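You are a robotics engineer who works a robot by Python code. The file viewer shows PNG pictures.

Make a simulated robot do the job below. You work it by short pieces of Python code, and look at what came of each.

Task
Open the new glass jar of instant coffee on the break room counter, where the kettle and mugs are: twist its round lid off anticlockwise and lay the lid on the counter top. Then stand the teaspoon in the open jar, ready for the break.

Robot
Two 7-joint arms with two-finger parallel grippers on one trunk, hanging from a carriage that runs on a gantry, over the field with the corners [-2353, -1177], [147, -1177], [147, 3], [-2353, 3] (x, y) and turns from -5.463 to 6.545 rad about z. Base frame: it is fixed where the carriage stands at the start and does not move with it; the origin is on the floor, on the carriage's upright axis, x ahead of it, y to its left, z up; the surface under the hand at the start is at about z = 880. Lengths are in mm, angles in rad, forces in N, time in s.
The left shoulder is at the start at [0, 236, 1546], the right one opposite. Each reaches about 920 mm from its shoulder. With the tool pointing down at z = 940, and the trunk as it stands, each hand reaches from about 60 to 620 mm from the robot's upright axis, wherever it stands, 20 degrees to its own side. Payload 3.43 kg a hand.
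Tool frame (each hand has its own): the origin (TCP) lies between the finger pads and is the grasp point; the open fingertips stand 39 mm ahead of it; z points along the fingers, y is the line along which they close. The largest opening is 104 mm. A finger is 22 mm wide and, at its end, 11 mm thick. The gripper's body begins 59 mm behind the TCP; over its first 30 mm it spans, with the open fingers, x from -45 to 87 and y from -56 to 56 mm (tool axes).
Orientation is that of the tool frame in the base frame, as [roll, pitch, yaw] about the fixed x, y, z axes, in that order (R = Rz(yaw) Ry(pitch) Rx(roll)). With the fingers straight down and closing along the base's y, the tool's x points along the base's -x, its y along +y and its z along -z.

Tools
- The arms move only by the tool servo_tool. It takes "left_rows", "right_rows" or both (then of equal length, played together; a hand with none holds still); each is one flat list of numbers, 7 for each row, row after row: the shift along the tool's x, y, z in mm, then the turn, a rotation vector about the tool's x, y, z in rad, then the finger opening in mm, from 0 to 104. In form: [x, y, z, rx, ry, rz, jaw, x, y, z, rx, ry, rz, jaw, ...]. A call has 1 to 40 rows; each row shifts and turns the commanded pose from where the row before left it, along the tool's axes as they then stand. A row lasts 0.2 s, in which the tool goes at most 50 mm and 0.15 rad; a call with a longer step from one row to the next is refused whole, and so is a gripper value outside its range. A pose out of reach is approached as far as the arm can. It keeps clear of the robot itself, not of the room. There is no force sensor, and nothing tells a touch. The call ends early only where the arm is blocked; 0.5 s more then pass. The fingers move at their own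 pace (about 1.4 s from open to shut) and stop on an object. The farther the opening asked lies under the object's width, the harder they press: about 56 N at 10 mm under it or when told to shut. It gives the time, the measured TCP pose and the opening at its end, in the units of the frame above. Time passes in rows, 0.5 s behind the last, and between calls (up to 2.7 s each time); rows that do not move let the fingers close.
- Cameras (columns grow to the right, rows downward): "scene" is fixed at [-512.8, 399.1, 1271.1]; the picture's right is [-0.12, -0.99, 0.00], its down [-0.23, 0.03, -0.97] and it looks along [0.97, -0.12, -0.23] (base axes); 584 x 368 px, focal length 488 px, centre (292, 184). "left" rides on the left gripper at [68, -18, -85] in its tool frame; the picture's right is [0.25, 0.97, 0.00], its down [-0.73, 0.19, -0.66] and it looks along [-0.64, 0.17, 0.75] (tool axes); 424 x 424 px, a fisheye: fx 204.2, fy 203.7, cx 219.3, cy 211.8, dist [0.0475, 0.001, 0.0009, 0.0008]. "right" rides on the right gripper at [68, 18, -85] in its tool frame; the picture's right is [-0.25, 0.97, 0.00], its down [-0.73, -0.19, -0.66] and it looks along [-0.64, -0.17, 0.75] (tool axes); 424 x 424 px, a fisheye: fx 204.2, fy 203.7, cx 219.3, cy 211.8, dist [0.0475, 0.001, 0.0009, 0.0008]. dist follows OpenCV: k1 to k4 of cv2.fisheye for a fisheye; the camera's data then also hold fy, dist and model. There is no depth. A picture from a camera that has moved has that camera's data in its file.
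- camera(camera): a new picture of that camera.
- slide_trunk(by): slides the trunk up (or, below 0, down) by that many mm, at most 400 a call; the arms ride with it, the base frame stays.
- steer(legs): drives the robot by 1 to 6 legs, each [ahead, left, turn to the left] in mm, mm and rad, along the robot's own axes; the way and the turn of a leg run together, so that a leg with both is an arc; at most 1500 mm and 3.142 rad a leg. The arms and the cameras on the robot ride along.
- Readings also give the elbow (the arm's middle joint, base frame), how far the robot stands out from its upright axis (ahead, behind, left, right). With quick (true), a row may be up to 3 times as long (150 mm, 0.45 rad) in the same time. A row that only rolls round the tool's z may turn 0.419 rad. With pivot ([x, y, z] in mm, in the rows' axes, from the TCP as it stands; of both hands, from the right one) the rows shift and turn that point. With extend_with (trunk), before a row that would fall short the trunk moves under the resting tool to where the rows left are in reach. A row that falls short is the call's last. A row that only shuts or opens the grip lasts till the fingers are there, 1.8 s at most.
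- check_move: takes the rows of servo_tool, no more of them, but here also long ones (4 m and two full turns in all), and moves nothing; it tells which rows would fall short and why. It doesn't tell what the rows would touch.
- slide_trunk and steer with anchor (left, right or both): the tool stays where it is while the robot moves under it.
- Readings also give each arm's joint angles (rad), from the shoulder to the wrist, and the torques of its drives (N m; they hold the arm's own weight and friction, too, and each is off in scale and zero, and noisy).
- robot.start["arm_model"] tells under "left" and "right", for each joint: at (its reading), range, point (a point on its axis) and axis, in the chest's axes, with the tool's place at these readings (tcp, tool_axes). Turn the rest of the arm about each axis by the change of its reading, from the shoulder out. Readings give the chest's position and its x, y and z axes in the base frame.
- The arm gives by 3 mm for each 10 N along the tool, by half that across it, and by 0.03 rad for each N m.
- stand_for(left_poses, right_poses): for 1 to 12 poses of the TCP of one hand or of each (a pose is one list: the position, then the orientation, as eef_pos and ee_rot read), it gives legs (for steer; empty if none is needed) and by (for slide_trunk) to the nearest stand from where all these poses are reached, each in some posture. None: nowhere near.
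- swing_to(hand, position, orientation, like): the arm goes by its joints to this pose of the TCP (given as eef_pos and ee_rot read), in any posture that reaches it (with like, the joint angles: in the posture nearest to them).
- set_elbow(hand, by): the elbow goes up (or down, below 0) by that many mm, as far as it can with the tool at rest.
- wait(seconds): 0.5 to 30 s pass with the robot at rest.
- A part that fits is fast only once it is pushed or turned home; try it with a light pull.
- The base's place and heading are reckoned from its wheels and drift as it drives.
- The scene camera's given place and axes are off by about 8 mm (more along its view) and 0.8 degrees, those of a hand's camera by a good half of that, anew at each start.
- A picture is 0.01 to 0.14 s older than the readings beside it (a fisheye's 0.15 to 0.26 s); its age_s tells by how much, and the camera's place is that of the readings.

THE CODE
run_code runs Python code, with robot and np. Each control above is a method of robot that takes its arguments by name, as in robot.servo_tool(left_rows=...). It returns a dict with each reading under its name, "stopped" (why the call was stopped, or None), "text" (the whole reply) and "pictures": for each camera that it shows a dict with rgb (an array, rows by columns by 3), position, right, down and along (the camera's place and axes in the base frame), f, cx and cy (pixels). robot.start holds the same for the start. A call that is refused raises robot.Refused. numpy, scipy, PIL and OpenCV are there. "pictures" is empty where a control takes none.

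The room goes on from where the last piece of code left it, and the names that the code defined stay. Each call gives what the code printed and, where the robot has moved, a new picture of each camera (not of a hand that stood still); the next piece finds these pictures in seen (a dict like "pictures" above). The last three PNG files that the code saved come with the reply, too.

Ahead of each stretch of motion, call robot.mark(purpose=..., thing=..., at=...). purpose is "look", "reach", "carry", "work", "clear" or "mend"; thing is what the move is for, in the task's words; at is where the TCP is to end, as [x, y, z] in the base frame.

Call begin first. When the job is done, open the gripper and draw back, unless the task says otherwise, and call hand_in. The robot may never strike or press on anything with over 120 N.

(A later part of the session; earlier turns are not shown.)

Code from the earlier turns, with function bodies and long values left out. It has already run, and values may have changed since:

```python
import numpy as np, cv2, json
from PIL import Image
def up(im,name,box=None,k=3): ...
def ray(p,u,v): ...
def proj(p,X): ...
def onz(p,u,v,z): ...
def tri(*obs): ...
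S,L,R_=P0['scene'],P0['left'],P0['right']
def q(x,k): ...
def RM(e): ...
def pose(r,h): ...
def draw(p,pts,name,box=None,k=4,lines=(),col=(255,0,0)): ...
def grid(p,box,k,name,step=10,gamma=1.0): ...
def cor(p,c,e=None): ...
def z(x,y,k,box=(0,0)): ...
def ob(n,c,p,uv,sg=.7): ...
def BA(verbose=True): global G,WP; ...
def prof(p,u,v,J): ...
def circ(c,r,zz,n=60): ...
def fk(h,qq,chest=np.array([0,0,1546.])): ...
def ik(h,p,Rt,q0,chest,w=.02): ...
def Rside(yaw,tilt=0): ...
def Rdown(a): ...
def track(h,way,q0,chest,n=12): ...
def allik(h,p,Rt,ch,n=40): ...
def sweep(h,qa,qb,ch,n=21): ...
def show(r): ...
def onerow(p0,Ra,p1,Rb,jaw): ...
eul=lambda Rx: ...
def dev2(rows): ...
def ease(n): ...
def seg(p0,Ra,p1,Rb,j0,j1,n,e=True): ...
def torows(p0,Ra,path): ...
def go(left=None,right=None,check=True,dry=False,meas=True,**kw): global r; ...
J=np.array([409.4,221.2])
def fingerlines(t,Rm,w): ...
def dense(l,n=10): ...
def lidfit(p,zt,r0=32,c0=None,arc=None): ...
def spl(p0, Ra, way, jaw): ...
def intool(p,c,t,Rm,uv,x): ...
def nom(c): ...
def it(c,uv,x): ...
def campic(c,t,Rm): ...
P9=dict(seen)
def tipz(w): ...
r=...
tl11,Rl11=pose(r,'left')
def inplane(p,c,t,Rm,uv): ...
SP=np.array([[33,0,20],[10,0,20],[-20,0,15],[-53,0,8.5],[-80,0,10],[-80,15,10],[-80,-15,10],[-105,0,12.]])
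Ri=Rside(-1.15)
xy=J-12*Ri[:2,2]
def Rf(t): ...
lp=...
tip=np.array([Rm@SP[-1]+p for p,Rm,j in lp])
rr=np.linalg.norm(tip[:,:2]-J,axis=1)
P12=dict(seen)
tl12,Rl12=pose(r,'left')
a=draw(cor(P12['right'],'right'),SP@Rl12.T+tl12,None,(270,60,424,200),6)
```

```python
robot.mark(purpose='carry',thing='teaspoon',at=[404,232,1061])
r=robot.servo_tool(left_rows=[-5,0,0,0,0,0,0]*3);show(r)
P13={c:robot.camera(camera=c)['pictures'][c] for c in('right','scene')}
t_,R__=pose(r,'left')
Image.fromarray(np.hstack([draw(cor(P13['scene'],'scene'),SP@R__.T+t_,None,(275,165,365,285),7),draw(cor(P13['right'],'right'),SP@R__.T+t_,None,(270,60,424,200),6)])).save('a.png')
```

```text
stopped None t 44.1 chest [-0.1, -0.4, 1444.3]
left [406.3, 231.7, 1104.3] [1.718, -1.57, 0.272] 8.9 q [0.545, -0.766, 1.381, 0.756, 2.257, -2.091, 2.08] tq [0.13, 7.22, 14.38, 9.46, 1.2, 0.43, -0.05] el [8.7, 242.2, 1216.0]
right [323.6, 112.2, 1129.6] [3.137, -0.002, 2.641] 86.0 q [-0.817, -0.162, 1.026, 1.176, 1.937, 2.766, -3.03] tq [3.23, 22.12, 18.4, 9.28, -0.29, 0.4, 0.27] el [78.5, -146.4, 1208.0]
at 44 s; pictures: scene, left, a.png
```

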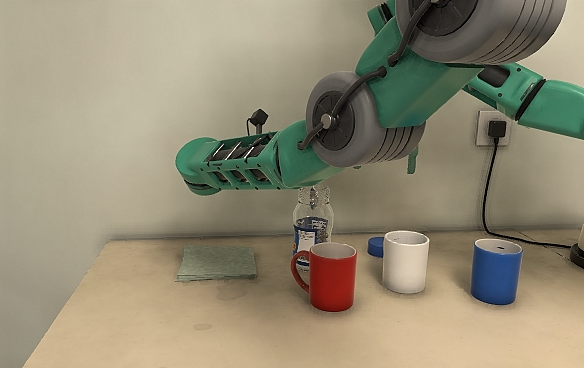

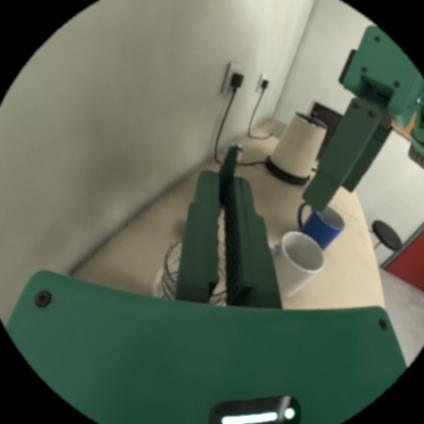

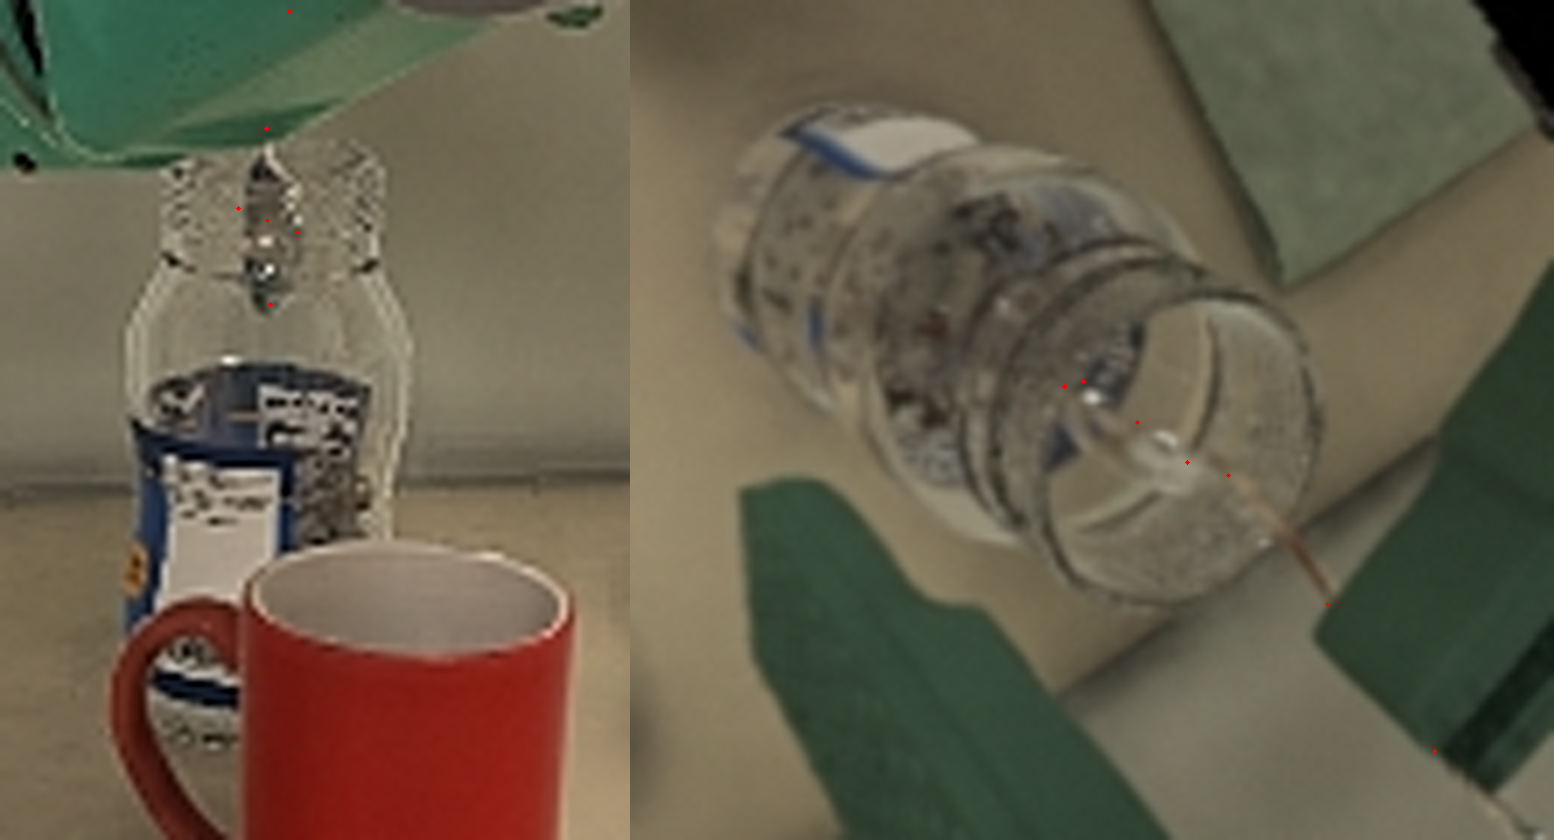

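```python
robot.mark(purpose='carry',thing='teaspoon',at=[404,232,1061])
for i in range(3):
    z0=r['left_eef_pos'][2]
    r=robot.servo_tool(left_rows=[-7.2,0,0,0,0,0,0]*2)
    tq=r['left_joint torques'];print(r['stopped'],r['left_eef_pos'],r['left_ee_rot'],r['left_gripper_width'],tq)
    if r['stopped'] or tq[4]<.6 or tq[3]<7.6 or z0-r['left_eef_pos'][2]<11: print('resistance');break
P14={c:robot.camera(camera=c)['pictures'][c] for c in('right','scene')};r14=r
t_,R__=pose(r,'left')
Image.fromarray(np.hstack([draw(cor(P14['scene'],'scene'),SP@R__.T+t_,None,(275,165,365,285),7),draw(cor(P14['right'],'right'),SP@R__.T+t_,None,(270,60,424,200),6)])).save('a.png')
```

```text
None [405.1, 232.1, 1089.1] [1.821, -1.569, 0.168] 8.9 [-0.93, 7.6, 14.32, 9.43, 1.22, 0.63, -0.02]
None [405.3, 231.7, 1075.1] [1.527, -1.568, 0.465] 8.9 [-1.04, 7.42, 14.73, 9.42, 1.18, 0.51, -0.03]
None [406.6, 232.7, 1060.7] [2.17, -1.569, -0.178] 8.9 [-0.37, 8.7, 14.66, 9.11, 1.24, 0.36, 0.04]
at 47 s; pictures: scene, left, a.png
```

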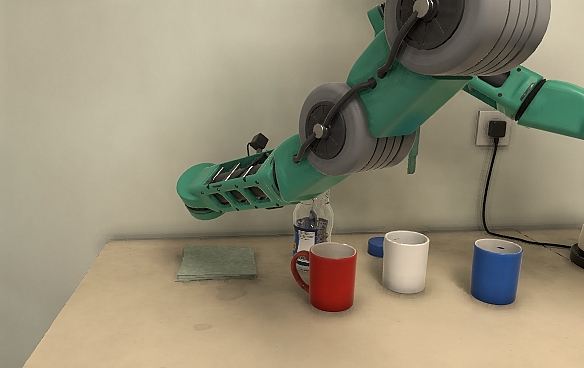

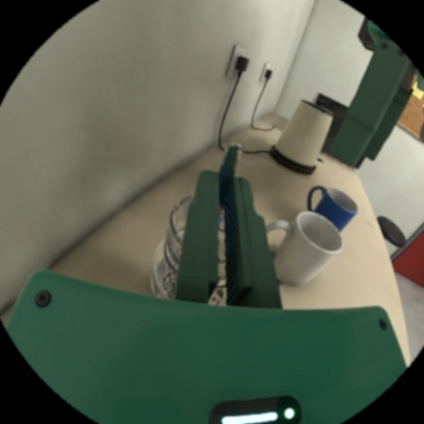

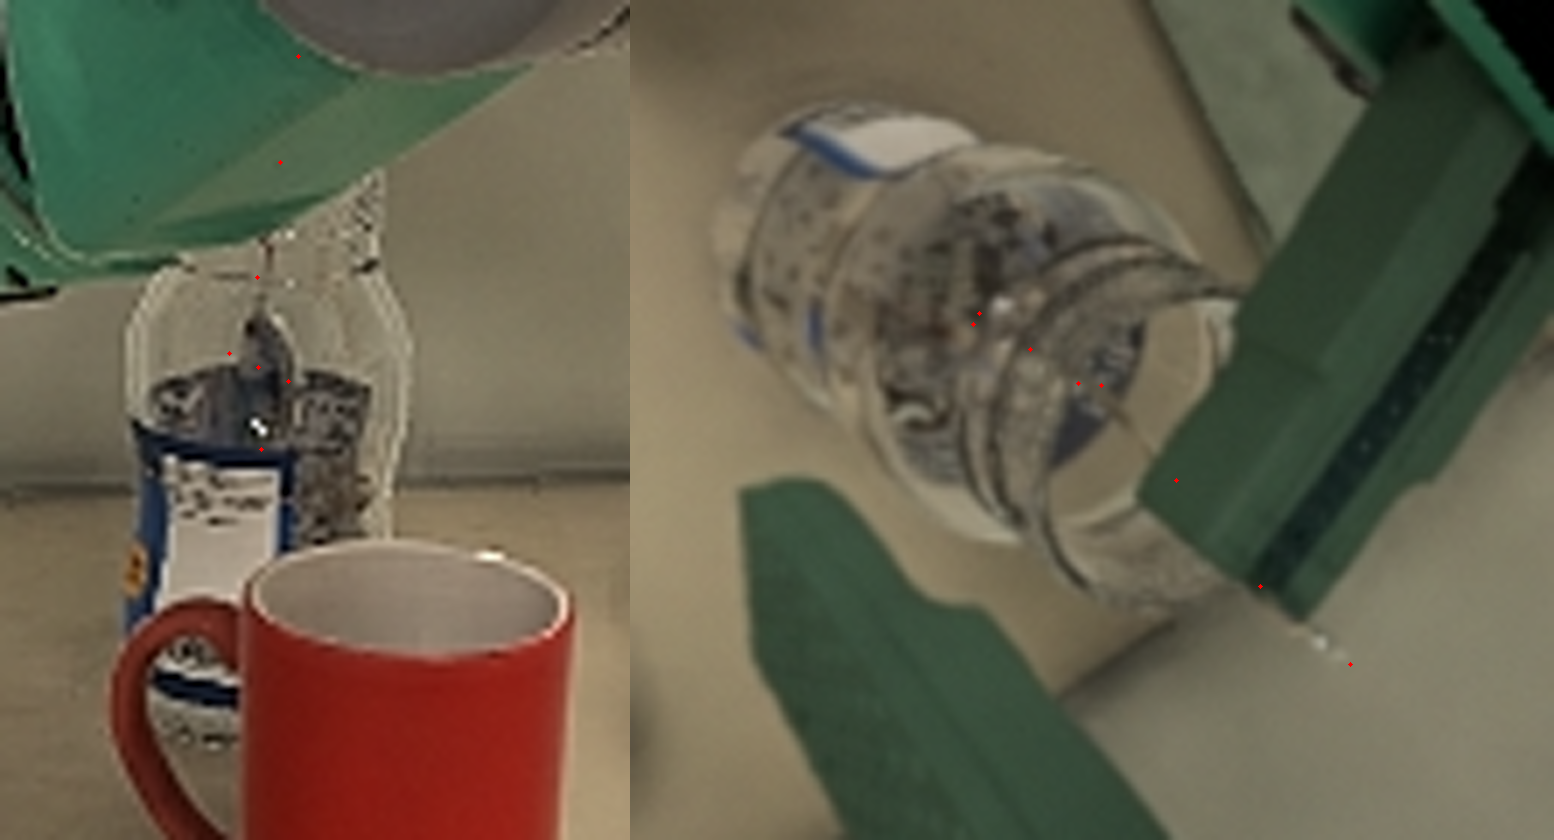

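```python
robot.mark(purpose='clear',thing='teaspoon',at=[365,320,1110])
r=robot.servo_tool(left_rows=[0,0,0,0,0,0,26]);show(r)
P15={c:robot.camera(camera=c)['pictures'][c] for c in('right','scene','left')};r15=r
Image.fromarray(np.hstack([grid(P15['scene'],(275,165,365,285),7,None,10,.8),grid(P15['right'],(270,60,424,200),6,None,10,.7)])).save('a.png')
```

```text
stopped None t 47.5 chest [-0.2, -0.4, 1444.3]
left [406.6, 232.8, 1060.8] [2.184, -1.57, -0.191] 25.9 q [0.545, -0.668, 1.278, 0.668, 2.241, -2.084, 1.984] tq [-0.35, 8.55, 14.08, 9.11, 1.24, 0.43, -0.04] el [20.9, 247.0, 1206.6]
right [323.5, 112.2, 1129.6] [3.137, -0.002, 2.641] 86.0 q [-0.817, -0.162, 1.026, 1.176, 1.937, 2.766, -3.03] tq [3.36, 22.15, 18.72, 9.36, -0.24, 0.34, 0.32] el [78.5, -146.4, 1208.0]
at 48 s; pictures: scene, left, a.png
```

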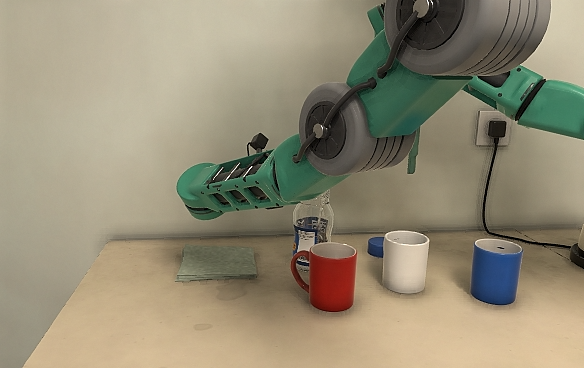

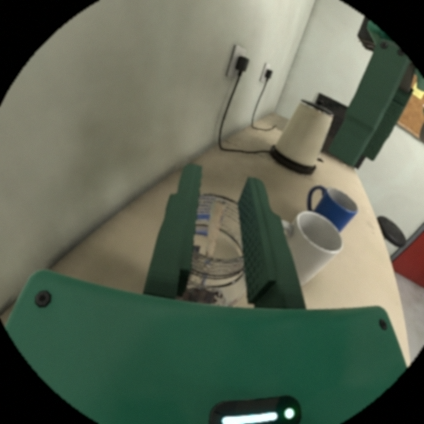

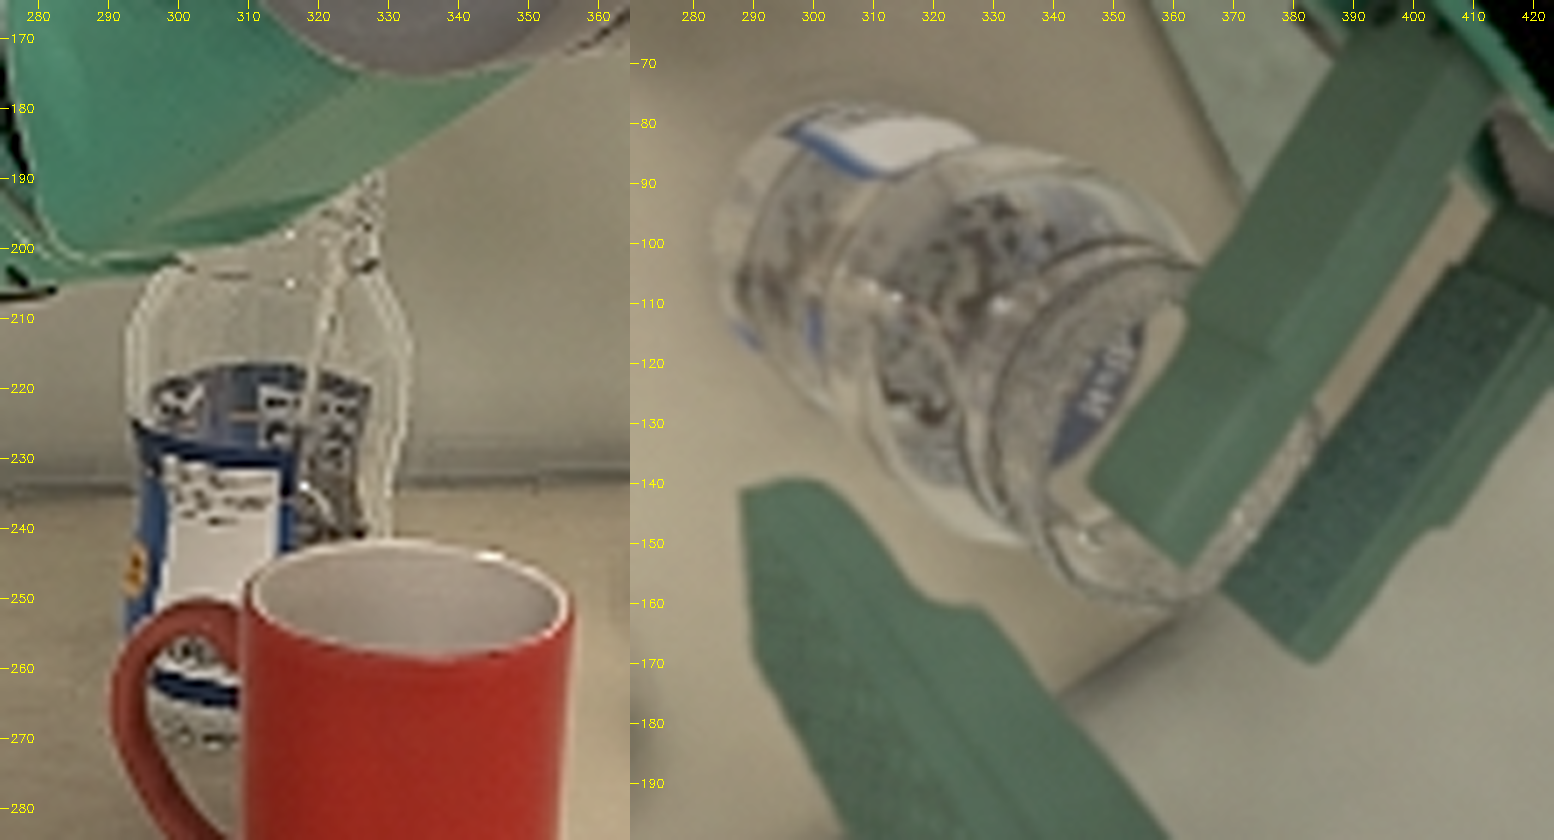

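```python
robot.mark(purpose='clear',thing='teaspoon',at=[360,335,1125])
pl,Rl_=pose(r,'left')
end=pl-110*Ri[:,2]+[0,0,65]
lp=spl(pl,Rl_,[(2,pl-12*Ri[:,2]+[0,0,14],Ri),(8,end,Ri)],lambda i:26 if i<3 else 104)
go(left=lp)
P16={c:robot.camera(camera=c)['pictures'][c] for c in('right','scene','left')}
Image.fromarray(np.hstack([grid(P16['scene'],(275,165,365,285),7,None,10,.8),grid(P16['right'],(270,60,424,200),6,None,10,.7)])).save('a.png')
grid(P16['left'],(130,130,290,310),6,'b.png',10,.7)
A=np.asarray(S['rgb']).astype(float);B=np.asarray(P16['scene']['rgb']).astype(float)
Image.fromarray(np.vstack([A[170:],B[170:],np.clip(np.abs(A-B)[170:]*3,0,255)]).astype(np.uint8)).resize((1168,1188)).save('c.png')
```

```text
every row is in reach
left err [ 0.2  0.5 -1.2] [0.001 0.005 0.002]
stopped None t 49.7 chest [-0.2, -0.3, 1444.3]
left [361.9, 333.7, 1124.6] [2.232, -1.566, -0.238] 103.7 q [0.822, -0.686, 1.449, 0.635, 2.538, -2.574, 2.428] tq [-0.9, 9.62, 14.35, 8.89, 1.26, 0.81, 0.01] el [26.2, 261.4, 1226.2]
right [323.4, 112.2, 1129.6] [3.137, -0.002, 2.641] 86.0 q [-0.817, -0.162, 1.026, 1.176, 1.937, 2.766, -3.03] tq [2.96, 21.93, 18.5, 9.09, -0.33, 0.4, 0.27] el [78.5, -146.4, 1208.0]
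at 50 s; pictures: scene, left, a.png, b.png, c.png
```

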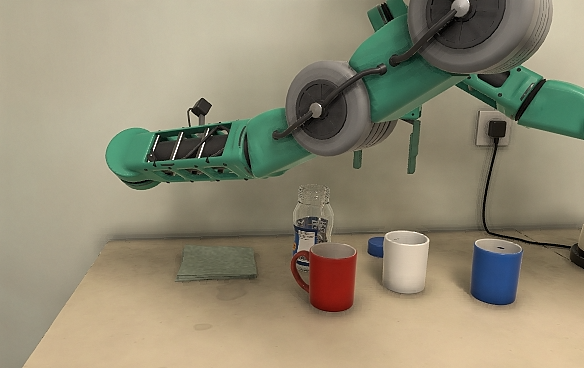

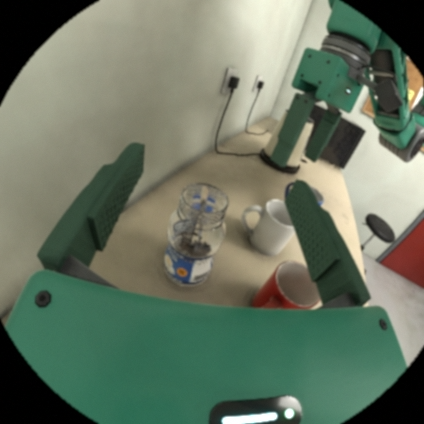

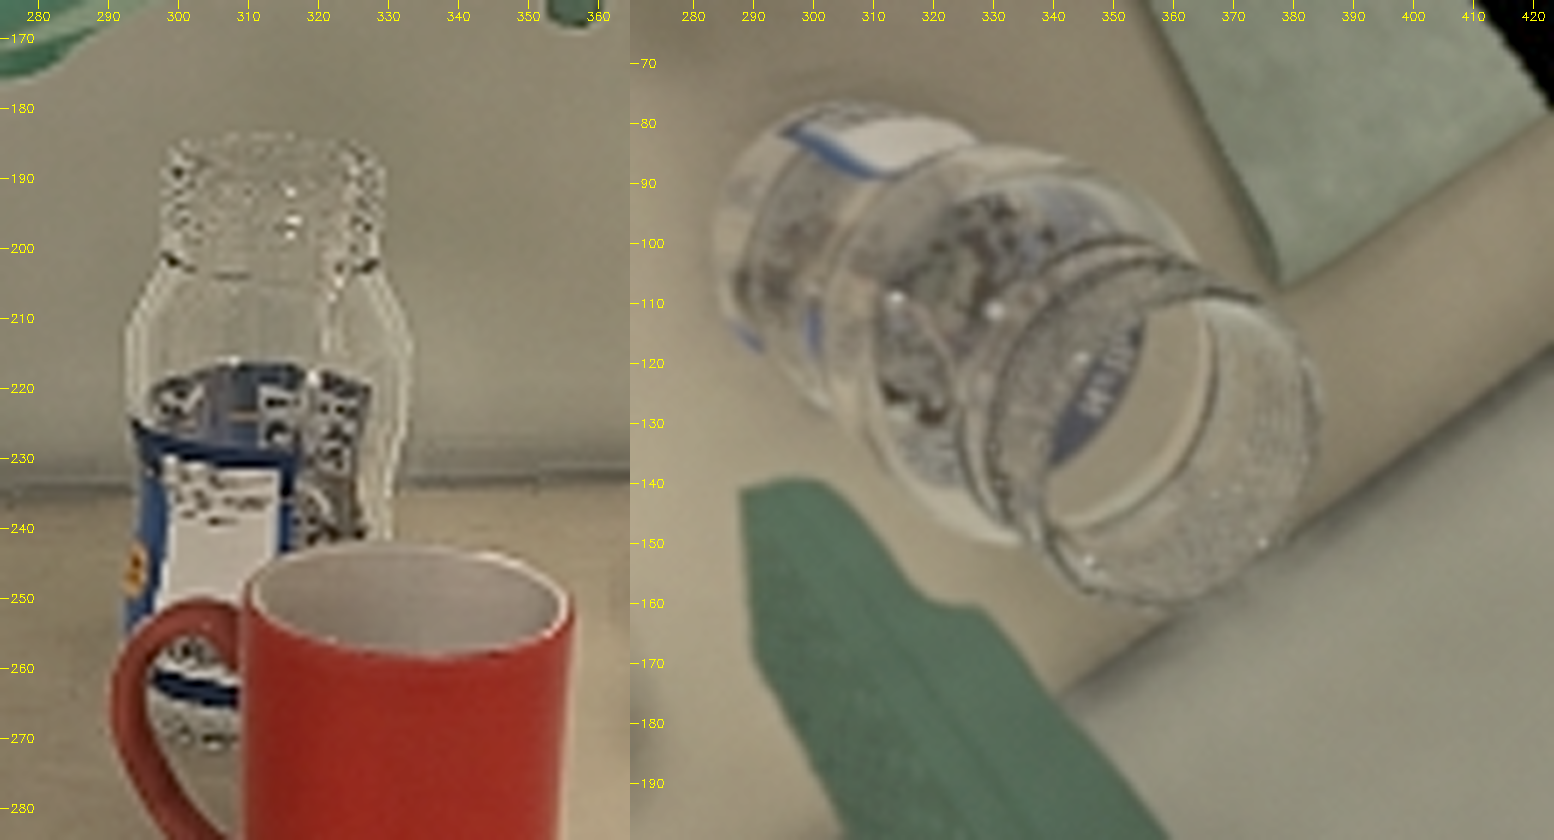

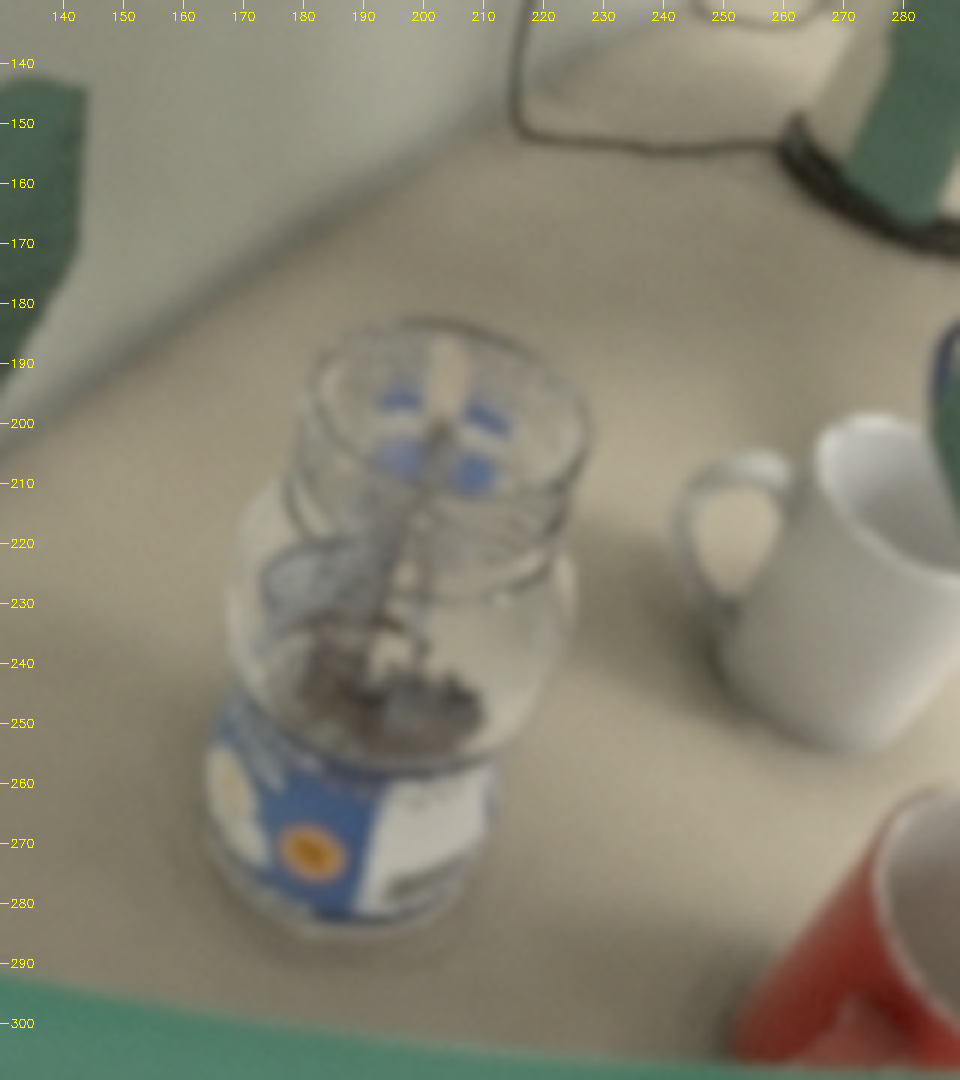

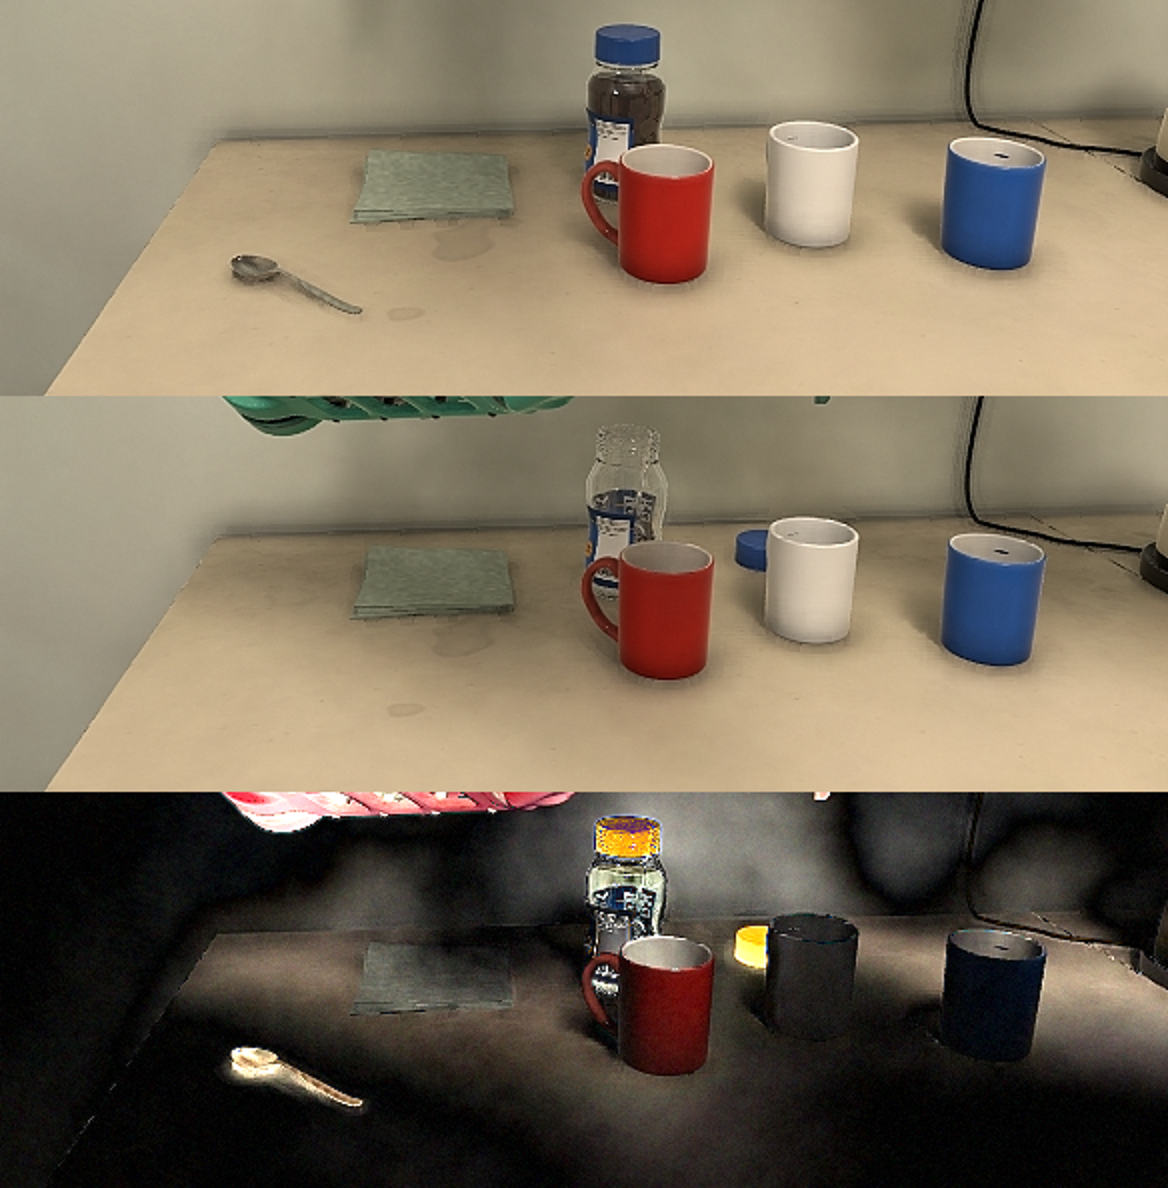

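Request:
hand_in()

```text
Handed in.
```

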